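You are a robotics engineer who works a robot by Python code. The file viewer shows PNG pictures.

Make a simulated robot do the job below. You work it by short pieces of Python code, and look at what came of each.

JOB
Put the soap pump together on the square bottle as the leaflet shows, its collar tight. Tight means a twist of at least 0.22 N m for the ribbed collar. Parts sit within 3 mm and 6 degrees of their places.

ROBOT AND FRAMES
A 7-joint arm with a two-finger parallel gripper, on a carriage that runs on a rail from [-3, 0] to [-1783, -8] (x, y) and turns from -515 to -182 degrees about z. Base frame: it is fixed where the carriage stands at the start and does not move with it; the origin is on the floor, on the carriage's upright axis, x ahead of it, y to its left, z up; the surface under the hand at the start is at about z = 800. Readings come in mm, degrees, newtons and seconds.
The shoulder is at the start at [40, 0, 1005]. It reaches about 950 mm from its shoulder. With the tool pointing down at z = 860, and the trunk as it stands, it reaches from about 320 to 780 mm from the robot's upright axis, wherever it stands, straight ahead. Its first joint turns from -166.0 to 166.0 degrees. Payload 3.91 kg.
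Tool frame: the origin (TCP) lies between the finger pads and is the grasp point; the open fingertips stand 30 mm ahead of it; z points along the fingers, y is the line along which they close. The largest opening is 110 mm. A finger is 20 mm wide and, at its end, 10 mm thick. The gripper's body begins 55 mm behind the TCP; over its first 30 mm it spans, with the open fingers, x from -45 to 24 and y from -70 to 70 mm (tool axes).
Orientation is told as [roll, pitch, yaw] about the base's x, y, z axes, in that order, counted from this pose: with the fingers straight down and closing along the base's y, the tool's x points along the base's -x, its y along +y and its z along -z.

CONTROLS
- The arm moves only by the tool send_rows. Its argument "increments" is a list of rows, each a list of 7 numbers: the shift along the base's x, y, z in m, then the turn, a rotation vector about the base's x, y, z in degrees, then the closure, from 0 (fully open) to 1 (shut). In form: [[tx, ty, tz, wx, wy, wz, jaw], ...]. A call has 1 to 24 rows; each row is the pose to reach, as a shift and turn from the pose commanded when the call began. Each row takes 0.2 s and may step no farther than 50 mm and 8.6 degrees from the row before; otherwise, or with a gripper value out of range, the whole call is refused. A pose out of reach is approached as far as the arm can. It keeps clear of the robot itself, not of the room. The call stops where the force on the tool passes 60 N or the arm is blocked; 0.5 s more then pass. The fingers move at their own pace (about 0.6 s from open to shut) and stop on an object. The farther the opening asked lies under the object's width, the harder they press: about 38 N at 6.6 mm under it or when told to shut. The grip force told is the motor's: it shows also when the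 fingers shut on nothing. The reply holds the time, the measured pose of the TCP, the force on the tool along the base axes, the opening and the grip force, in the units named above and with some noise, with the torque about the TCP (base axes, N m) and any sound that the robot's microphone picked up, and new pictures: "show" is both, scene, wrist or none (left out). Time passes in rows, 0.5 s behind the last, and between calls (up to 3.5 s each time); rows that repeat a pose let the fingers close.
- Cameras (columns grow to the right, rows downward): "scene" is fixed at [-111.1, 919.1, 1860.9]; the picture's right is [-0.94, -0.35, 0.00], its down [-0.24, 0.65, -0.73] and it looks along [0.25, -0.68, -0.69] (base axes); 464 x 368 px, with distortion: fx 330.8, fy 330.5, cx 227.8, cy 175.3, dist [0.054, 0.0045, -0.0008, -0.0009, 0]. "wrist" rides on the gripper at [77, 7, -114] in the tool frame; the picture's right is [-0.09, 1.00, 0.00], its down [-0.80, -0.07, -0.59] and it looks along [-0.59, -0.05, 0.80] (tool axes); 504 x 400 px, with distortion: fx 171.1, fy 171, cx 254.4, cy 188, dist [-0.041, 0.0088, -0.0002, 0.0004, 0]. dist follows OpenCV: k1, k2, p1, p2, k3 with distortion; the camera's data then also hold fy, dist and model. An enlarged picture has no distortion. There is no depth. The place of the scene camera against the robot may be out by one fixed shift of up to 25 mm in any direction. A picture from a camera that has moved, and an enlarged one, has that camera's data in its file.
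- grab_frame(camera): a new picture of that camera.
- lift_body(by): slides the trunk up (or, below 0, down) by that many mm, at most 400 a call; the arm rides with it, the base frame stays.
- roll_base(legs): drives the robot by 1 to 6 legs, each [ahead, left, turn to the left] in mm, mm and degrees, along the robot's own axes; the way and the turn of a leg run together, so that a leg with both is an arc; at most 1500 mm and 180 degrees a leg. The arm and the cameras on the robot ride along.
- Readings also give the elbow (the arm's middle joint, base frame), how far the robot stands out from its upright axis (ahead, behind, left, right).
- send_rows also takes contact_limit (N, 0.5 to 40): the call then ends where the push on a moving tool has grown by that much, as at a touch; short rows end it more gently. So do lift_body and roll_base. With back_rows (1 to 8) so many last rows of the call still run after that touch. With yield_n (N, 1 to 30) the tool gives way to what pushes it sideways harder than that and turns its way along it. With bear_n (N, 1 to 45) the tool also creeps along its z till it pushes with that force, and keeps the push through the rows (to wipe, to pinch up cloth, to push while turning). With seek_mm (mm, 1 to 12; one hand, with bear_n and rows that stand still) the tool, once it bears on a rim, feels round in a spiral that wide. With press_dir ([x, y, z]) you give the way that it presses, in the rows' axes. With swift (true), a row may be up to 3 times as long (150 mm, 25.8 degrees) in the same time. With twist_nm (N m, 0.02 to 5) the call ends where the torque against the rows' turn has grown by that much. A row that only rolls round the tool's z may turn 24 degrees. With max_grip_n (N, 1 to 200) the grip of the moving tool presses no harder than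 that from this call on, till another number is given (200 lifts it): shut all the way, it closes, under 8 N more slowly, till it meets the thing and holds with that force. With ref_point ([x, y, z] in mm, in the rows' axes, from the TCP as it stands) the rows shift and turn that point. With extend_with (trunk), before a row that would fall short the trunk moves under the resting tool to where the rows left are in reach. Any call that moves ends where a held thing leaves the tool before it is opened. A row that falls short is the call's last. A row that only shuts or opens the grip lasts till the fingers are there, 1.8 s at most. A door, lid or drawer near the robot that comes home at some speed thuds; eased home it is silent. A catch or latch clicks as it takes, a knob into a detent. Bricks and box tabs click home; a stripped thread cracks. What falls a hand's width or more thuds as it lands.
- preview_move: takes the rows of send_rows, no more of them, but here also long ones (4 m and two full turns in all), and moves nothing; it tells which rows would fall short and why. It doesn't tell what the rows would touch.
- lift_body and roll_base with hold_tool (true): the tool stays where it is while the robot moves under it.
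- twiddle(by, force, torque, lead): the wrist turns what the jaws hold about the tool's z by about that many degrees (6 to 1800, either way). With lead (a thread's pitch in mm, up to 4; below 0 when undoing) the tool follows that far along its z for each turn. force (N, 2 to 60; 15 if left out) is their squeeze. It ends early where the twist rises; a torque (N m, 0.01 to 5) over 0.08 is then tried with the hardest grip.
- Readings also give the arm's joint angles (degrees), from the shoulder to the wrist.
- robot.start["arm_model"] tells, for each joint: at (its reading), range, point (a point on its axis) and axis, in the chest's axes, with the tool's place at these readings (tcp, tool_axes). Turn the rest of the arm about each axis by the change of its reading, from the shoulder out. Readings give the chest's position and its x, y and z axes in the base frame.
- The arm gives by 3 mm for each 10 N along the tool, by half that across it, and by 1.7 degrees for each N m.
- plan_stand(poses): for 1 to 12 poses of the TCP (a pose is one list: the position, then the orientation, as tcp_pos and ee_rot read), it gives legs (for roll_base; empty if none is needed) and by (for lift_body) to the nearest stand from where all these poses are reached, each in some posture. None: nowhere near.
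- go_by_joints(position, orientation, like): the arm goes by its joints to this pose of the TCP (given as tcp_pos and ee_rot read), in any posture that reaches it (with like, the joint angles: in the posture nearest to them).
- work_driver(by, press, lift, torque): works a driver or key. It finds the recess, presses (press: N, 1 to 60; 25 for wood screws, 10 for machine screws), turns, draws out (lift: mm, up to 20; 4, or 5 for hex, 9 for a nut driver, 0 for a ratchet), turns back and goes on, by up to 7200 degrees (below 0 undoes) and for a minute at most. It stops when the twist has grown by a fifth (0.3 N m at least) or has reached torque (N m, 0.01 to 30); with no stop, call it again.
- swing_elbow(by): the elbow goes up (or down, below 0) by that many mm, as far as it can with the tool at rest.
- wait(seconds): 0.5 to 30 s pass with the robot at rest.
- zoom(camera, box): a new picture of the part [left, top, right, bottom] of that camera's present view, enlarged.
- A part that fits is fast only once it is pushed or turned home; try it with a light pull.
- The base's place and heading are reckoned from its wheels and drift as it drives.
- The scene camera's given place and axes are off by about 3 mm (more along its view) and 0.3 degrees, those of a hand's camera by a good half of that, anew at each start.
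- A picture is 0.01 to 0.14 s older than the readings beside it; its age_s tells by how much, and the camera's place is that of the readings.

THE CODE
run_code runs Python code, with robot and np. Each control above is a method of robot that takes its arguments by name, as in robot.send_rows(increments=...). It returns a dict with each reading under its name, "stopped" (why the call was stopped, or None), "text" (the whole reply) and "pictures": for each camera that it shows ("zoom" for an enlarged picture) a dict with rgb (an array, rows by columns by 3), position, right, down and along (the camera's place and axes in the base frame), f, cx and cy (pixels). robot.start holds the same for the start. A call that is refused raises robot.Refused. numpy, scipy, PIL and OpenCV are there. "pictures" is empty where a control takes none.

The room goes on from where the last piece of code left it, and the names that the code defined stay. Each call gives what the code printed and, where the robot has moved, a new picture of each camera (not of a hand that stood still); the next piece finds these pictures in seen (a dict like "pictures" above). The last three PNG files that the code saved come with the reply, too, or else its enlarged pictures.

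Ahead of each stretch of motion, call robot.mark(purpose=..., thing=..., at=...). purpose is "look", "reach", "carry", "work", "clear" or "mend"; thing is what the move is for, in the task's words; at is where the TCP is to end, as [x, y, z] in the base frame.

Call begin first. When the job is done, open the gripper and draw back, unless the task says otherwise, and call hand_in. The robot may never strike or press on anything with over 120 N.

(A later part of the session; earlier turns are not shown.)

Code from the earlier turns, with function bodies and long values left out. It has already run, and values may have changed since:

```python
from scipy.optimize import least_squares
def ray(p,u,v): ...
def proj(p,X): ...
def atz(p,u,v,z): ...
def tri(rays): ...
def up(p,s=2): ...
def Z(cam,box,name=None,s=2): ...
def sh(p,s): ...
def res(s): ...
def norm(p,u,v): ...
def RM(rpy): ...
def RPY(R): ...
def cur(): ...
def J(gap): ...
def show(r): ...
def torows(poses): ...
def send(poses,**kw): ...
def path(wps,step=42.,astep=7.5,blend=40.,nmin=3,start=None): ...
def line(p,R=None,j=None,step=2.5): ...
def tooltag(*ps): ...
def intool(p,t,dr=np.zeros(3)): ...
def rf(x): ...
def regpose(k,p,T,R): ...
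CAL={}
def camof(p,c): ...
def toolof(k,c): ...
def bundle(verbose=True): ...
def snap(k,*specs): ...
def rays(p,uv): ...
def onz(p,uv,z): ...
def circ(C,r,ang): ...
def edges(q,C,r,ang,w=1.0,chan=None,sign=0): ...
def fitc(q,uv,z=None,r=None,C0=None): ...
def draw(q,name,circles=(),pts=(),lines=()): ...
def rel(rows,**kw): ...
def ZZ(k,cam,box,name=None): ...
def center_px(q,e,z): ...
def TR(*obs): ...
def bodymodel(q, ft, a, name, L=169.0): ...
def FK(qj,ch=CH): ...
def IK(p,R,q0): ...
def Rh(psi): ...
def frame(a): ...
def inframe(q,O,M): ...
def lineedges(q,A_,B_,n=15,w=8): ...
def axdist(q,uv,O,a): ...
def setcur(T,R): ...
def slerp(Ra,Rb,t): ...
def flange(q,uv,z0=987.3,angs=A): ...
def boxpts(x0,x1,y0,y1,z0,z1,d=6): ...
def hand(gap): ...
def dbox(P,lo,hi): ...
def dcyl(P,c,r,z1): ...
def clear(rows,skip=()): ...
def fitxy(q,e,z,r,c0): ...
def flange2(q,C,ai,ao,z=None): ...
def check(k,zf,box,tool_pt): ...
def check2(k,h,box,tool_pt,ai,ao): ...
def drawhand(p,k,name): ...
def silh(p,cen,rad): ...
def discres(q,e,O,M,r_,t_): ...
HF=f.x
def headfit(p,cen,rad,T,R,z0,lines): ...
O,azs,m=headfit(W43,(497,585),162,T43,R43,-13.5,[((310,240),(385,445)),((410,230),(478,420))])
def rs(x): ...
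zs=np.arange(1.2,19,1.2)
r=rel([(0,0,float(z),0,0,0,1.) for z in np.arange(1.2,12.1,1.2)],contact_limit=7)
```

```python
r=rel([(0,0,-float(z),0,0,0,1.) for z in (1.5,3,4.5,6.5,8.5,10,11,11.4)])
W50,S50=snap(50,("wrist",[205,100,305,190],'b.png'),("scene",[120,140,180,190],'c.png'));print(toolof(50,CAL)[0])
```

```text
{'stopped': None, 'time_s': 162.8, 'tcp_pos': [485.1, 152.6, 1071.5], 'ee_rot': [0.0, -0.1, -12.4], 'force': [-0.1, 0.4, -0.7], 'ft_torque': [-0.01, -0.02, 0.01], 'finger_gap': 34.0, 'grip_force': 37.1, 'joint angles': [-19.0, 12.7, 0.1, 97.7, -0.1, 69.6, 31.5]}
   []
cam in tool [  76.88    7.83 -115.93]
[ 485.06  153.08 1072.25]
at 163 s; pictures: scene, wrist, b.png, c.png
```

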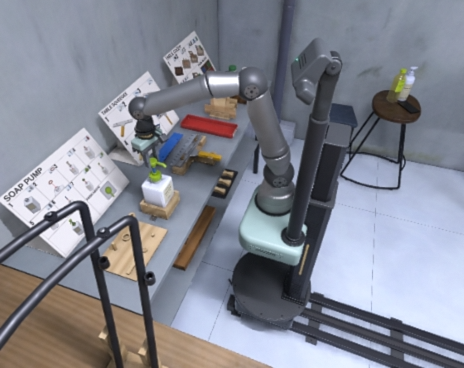

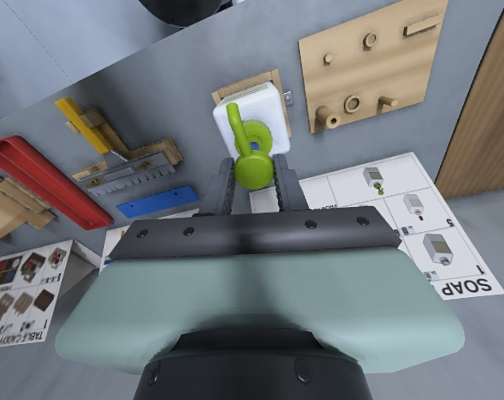

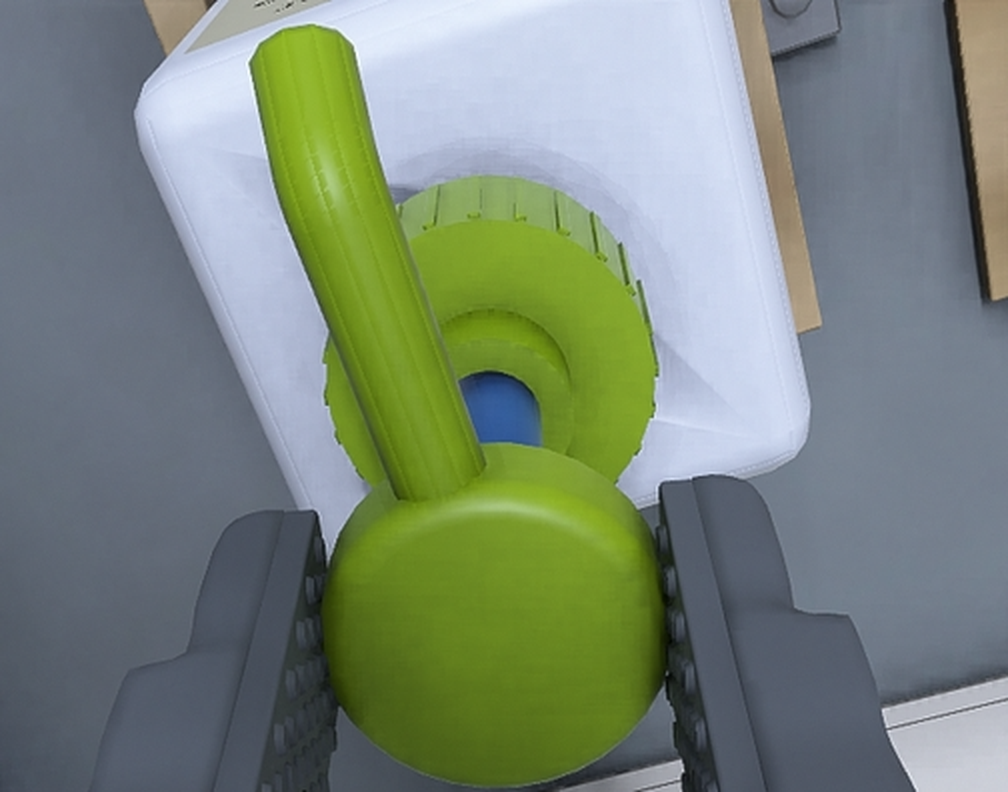

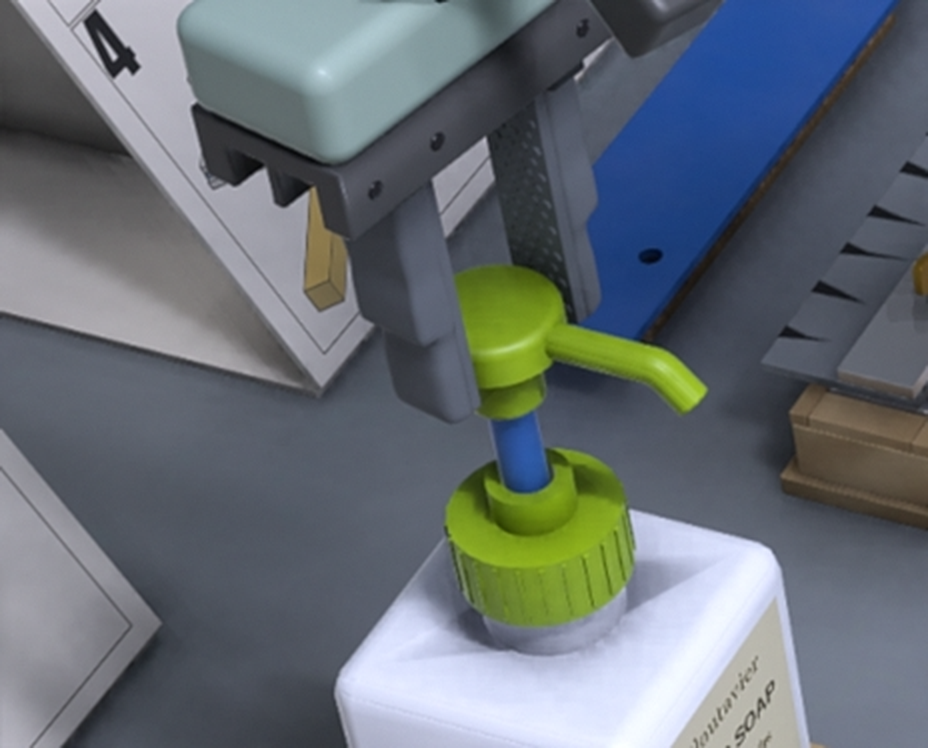

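```python
T50,R50=toolof(50,CAL);q=camof(W50,CAL)
e=lineedges(q,(640,503),(745,474),10,7);P=onz(q,e,946);v=np.linalg.svd(P[:,:2]-P[:,:2].mean(0))[2][0];back=np.degrees(np.arctan2(v[1],v[0]))%180
e=lineedges(q,(738,40),(798,350),14,7);P=onz(q,e,944);v=np.linalg.svd(P[:,:2]-P[:,:2].mean(0))[2][0];side=(np.degrees(np.arctan2(v[1],v[0]))+90)%180-90
print('bottle back edge',back,'side',side,'spout',azs+RPY(R50)[2])
assert abs(side-(azs+RPY(R50)[2]-180))<3.5
robot.mark(purpose="clear",thing="pump head",at=[440,152,1190])
r=rel([(0,0,0,0,0,0,J(52))],max_grip_n=200)
T,R=cur()
r=send(path([(T+[0,0,55],R,J(65)),(T+[-35,0,120],R,0.)],step=36,blend=20))
W51,S51,S51b=snap(51,("wrist",[205,100,305,190],'a.png'),("scene",[115,145,195,225],'b.png'),("scene",[60,120,260,300],'c.png'))
```

```text
bottle back edge 91.19675023090645 side 0.2515587085777611 spout 180.1017165947946
{'stopped': None, 'time_s': 163.3, 'tcp_pos': [485.1, 152.6, 1071.5], 'ee_rot': [0.0, -0.1, -12.4], 'force': [-0.6, 0.8, 0.8], 'ft_torque': [0.0, -0.01, 0.02], 'finger_gap': 52.1, 'grip_force': 0.0, 'joint angles': [-19.0, 12.7, 0.1, 97.7, -0.1, 69.6, 31.5]}
   []
{'stopped': None, 'time_s': 165.0, 'tcp_pos': [450.9, 154.7, 1191.2], 'ee_rot': [0.1, -0.2, -12.5], 'force': [1.0, 0.0, 0.1], 'ft_torque': [-0.02, -0.03, 0.01], 'finger_gap': 110.2, 'grip_force': 0.0, 'joint angles': [-19.8, 6.0, 0.9, 87.2, -0.2, 86.7, 33.2]}
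   []
cam in tool [  75.11    8.15 -115.85]
at 165 s; pictures: scene, wrist, a.png, b.png, c.png
```

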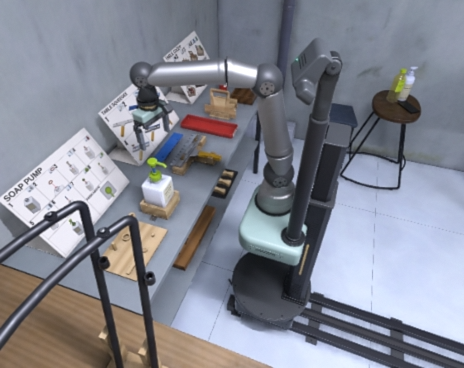

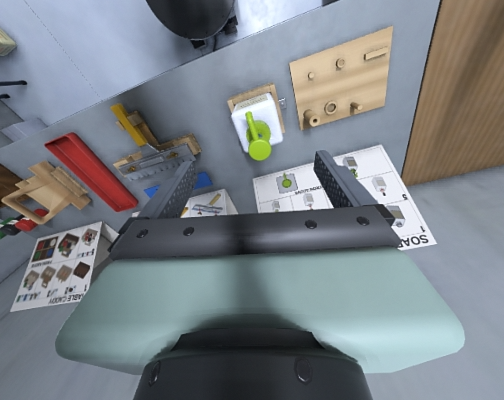

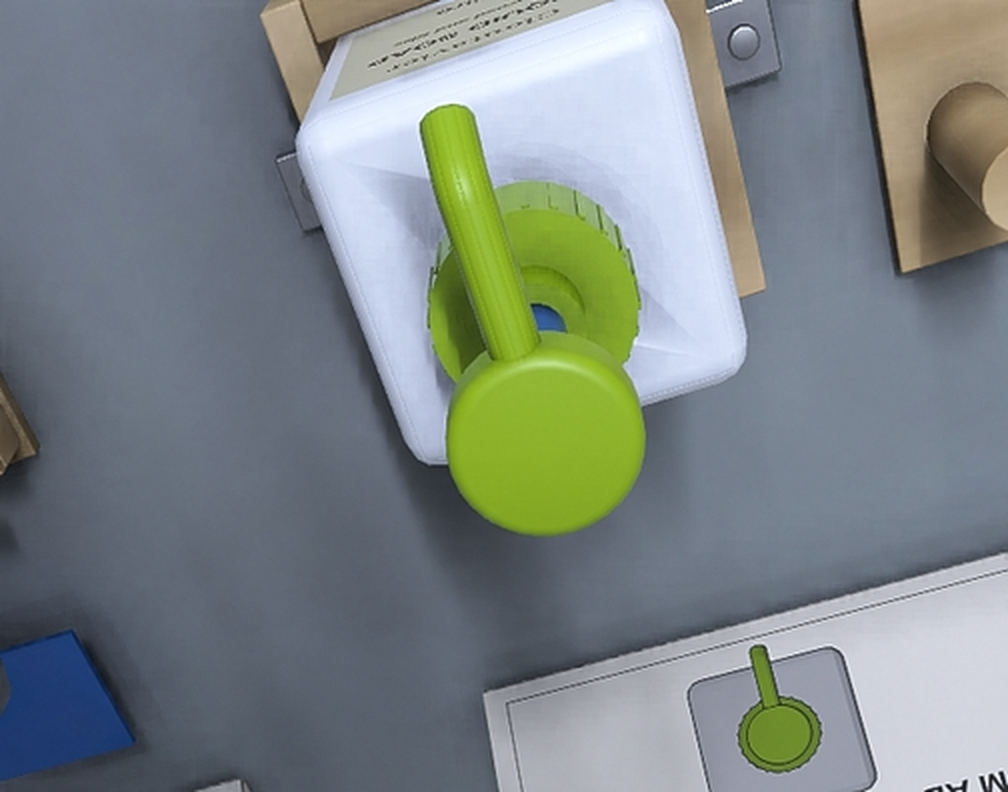

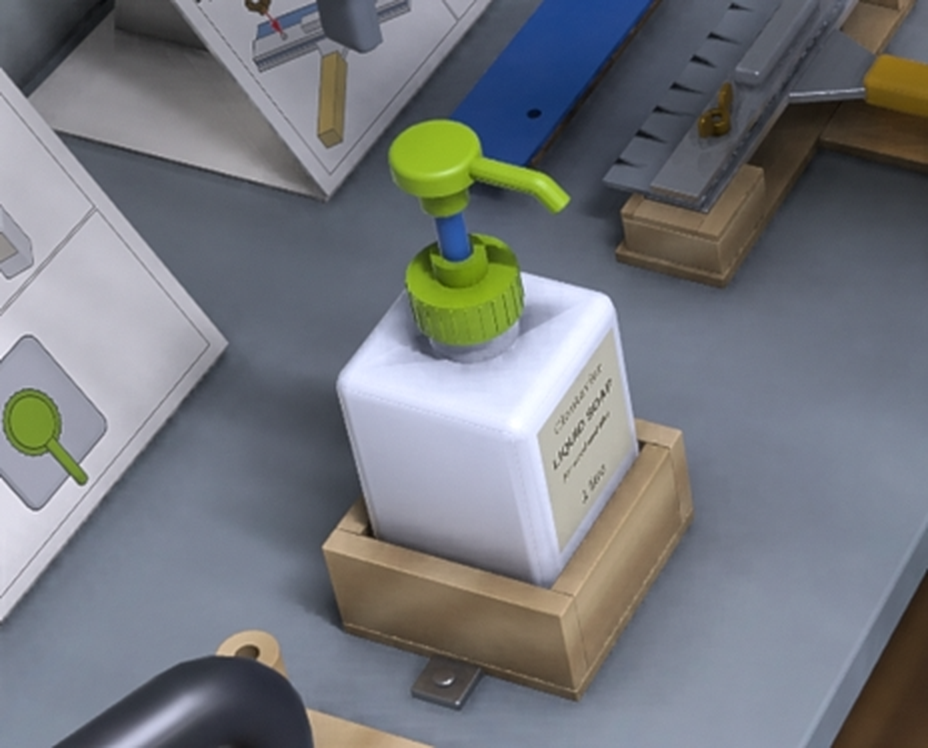

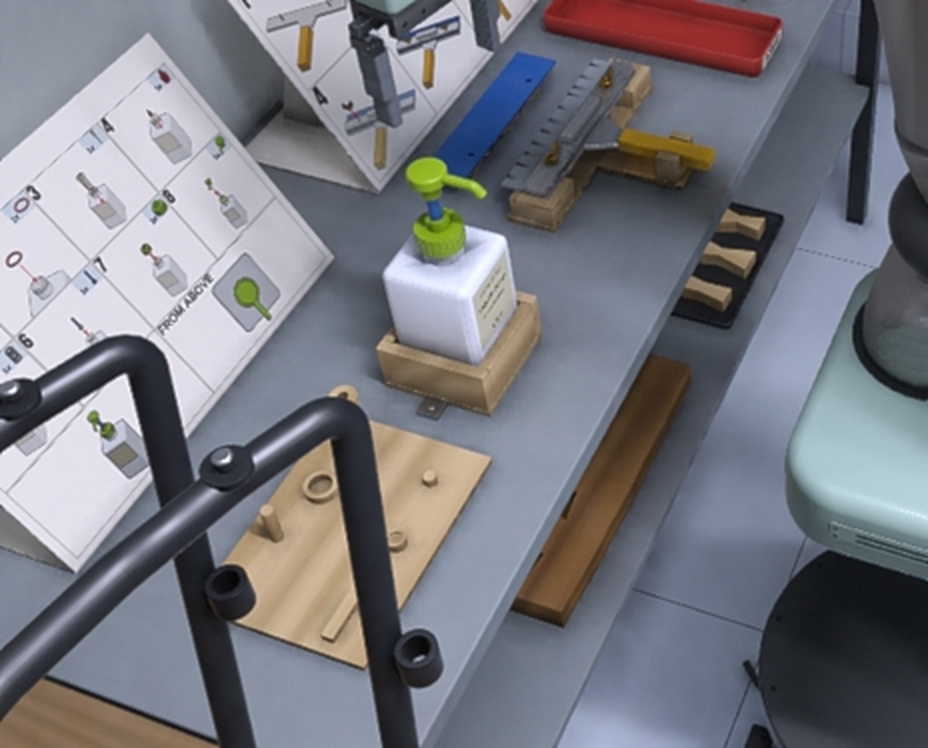

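```python
q=camof(W51,CAL)
e=lineedges(q,(340,97),(560,21),14,6);P=onz(q,e,943);v=np.linalg.svd(P[:,:2]-P[:,:2].mean(0))[2][0];lab=np.degrees(np.arctan2(v[1],v[0]))%180
es=silh(W51,(546,433),100);f=least_squares(lambda x:np.r_[discres(q,es,x,np.eye(3),HF[5],HF[6]),(x[2]-1058.5)*.3],[486,152,1058.5],loss='cauchy',f_scale=.15);Hh=f.x
s=np.r_[lineedges(q,(440,205),(488,345),10,5),lineedges(q,(500,205),(535,325),10,5)]
g=least_squares(lambda x:axdist(q,s,Hh-[0,0,3.7],np.array([np.cos(x[0]),np.sin(x[0]),0]))-4.65,[np.pi],loss='soft_l1',f_scale=.1)
print('label normal',lab+90,'spout',np.degrees(g.x[0]),'head top',Hh)
qs=camof(S51,CAL);draw(qs,'a.png',circles=[(Hh-[0,0,1.5],17.7),(np.r_[Hh[:2],990.4],22.5),(np.r_[Hh[:2],969.4],22.5)])
```

```text
label normal 180.31190040854625 spout 180.4647918071917 head top [ 485.75  153.77 1058.4 ]
at 165 s; pictures: a.png
```

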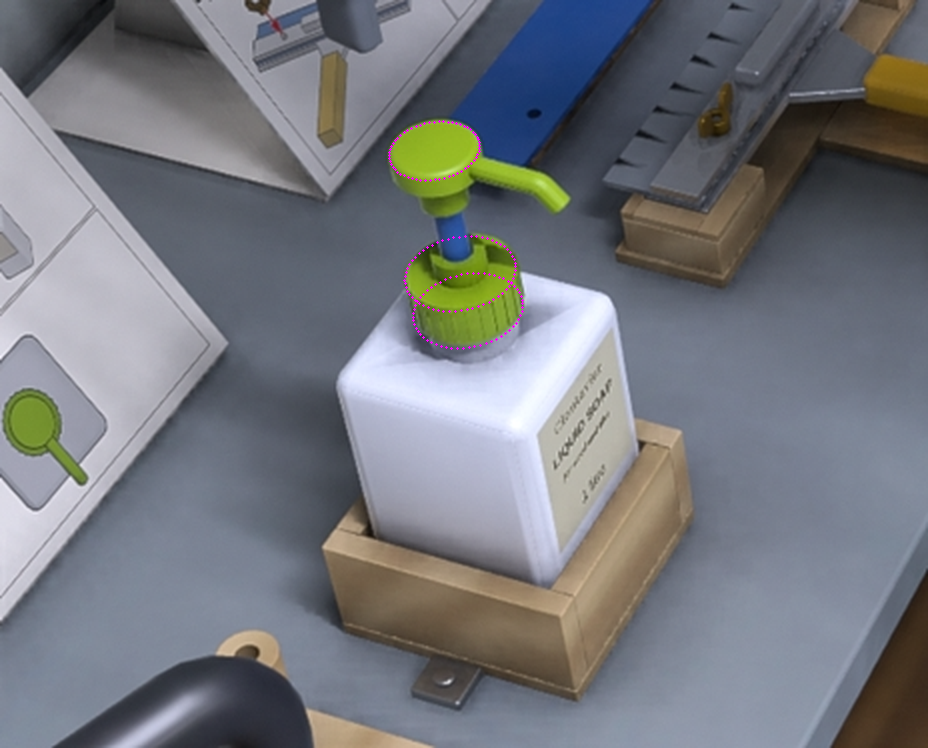

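Request:
hand_in()

```text
Handed in.
```

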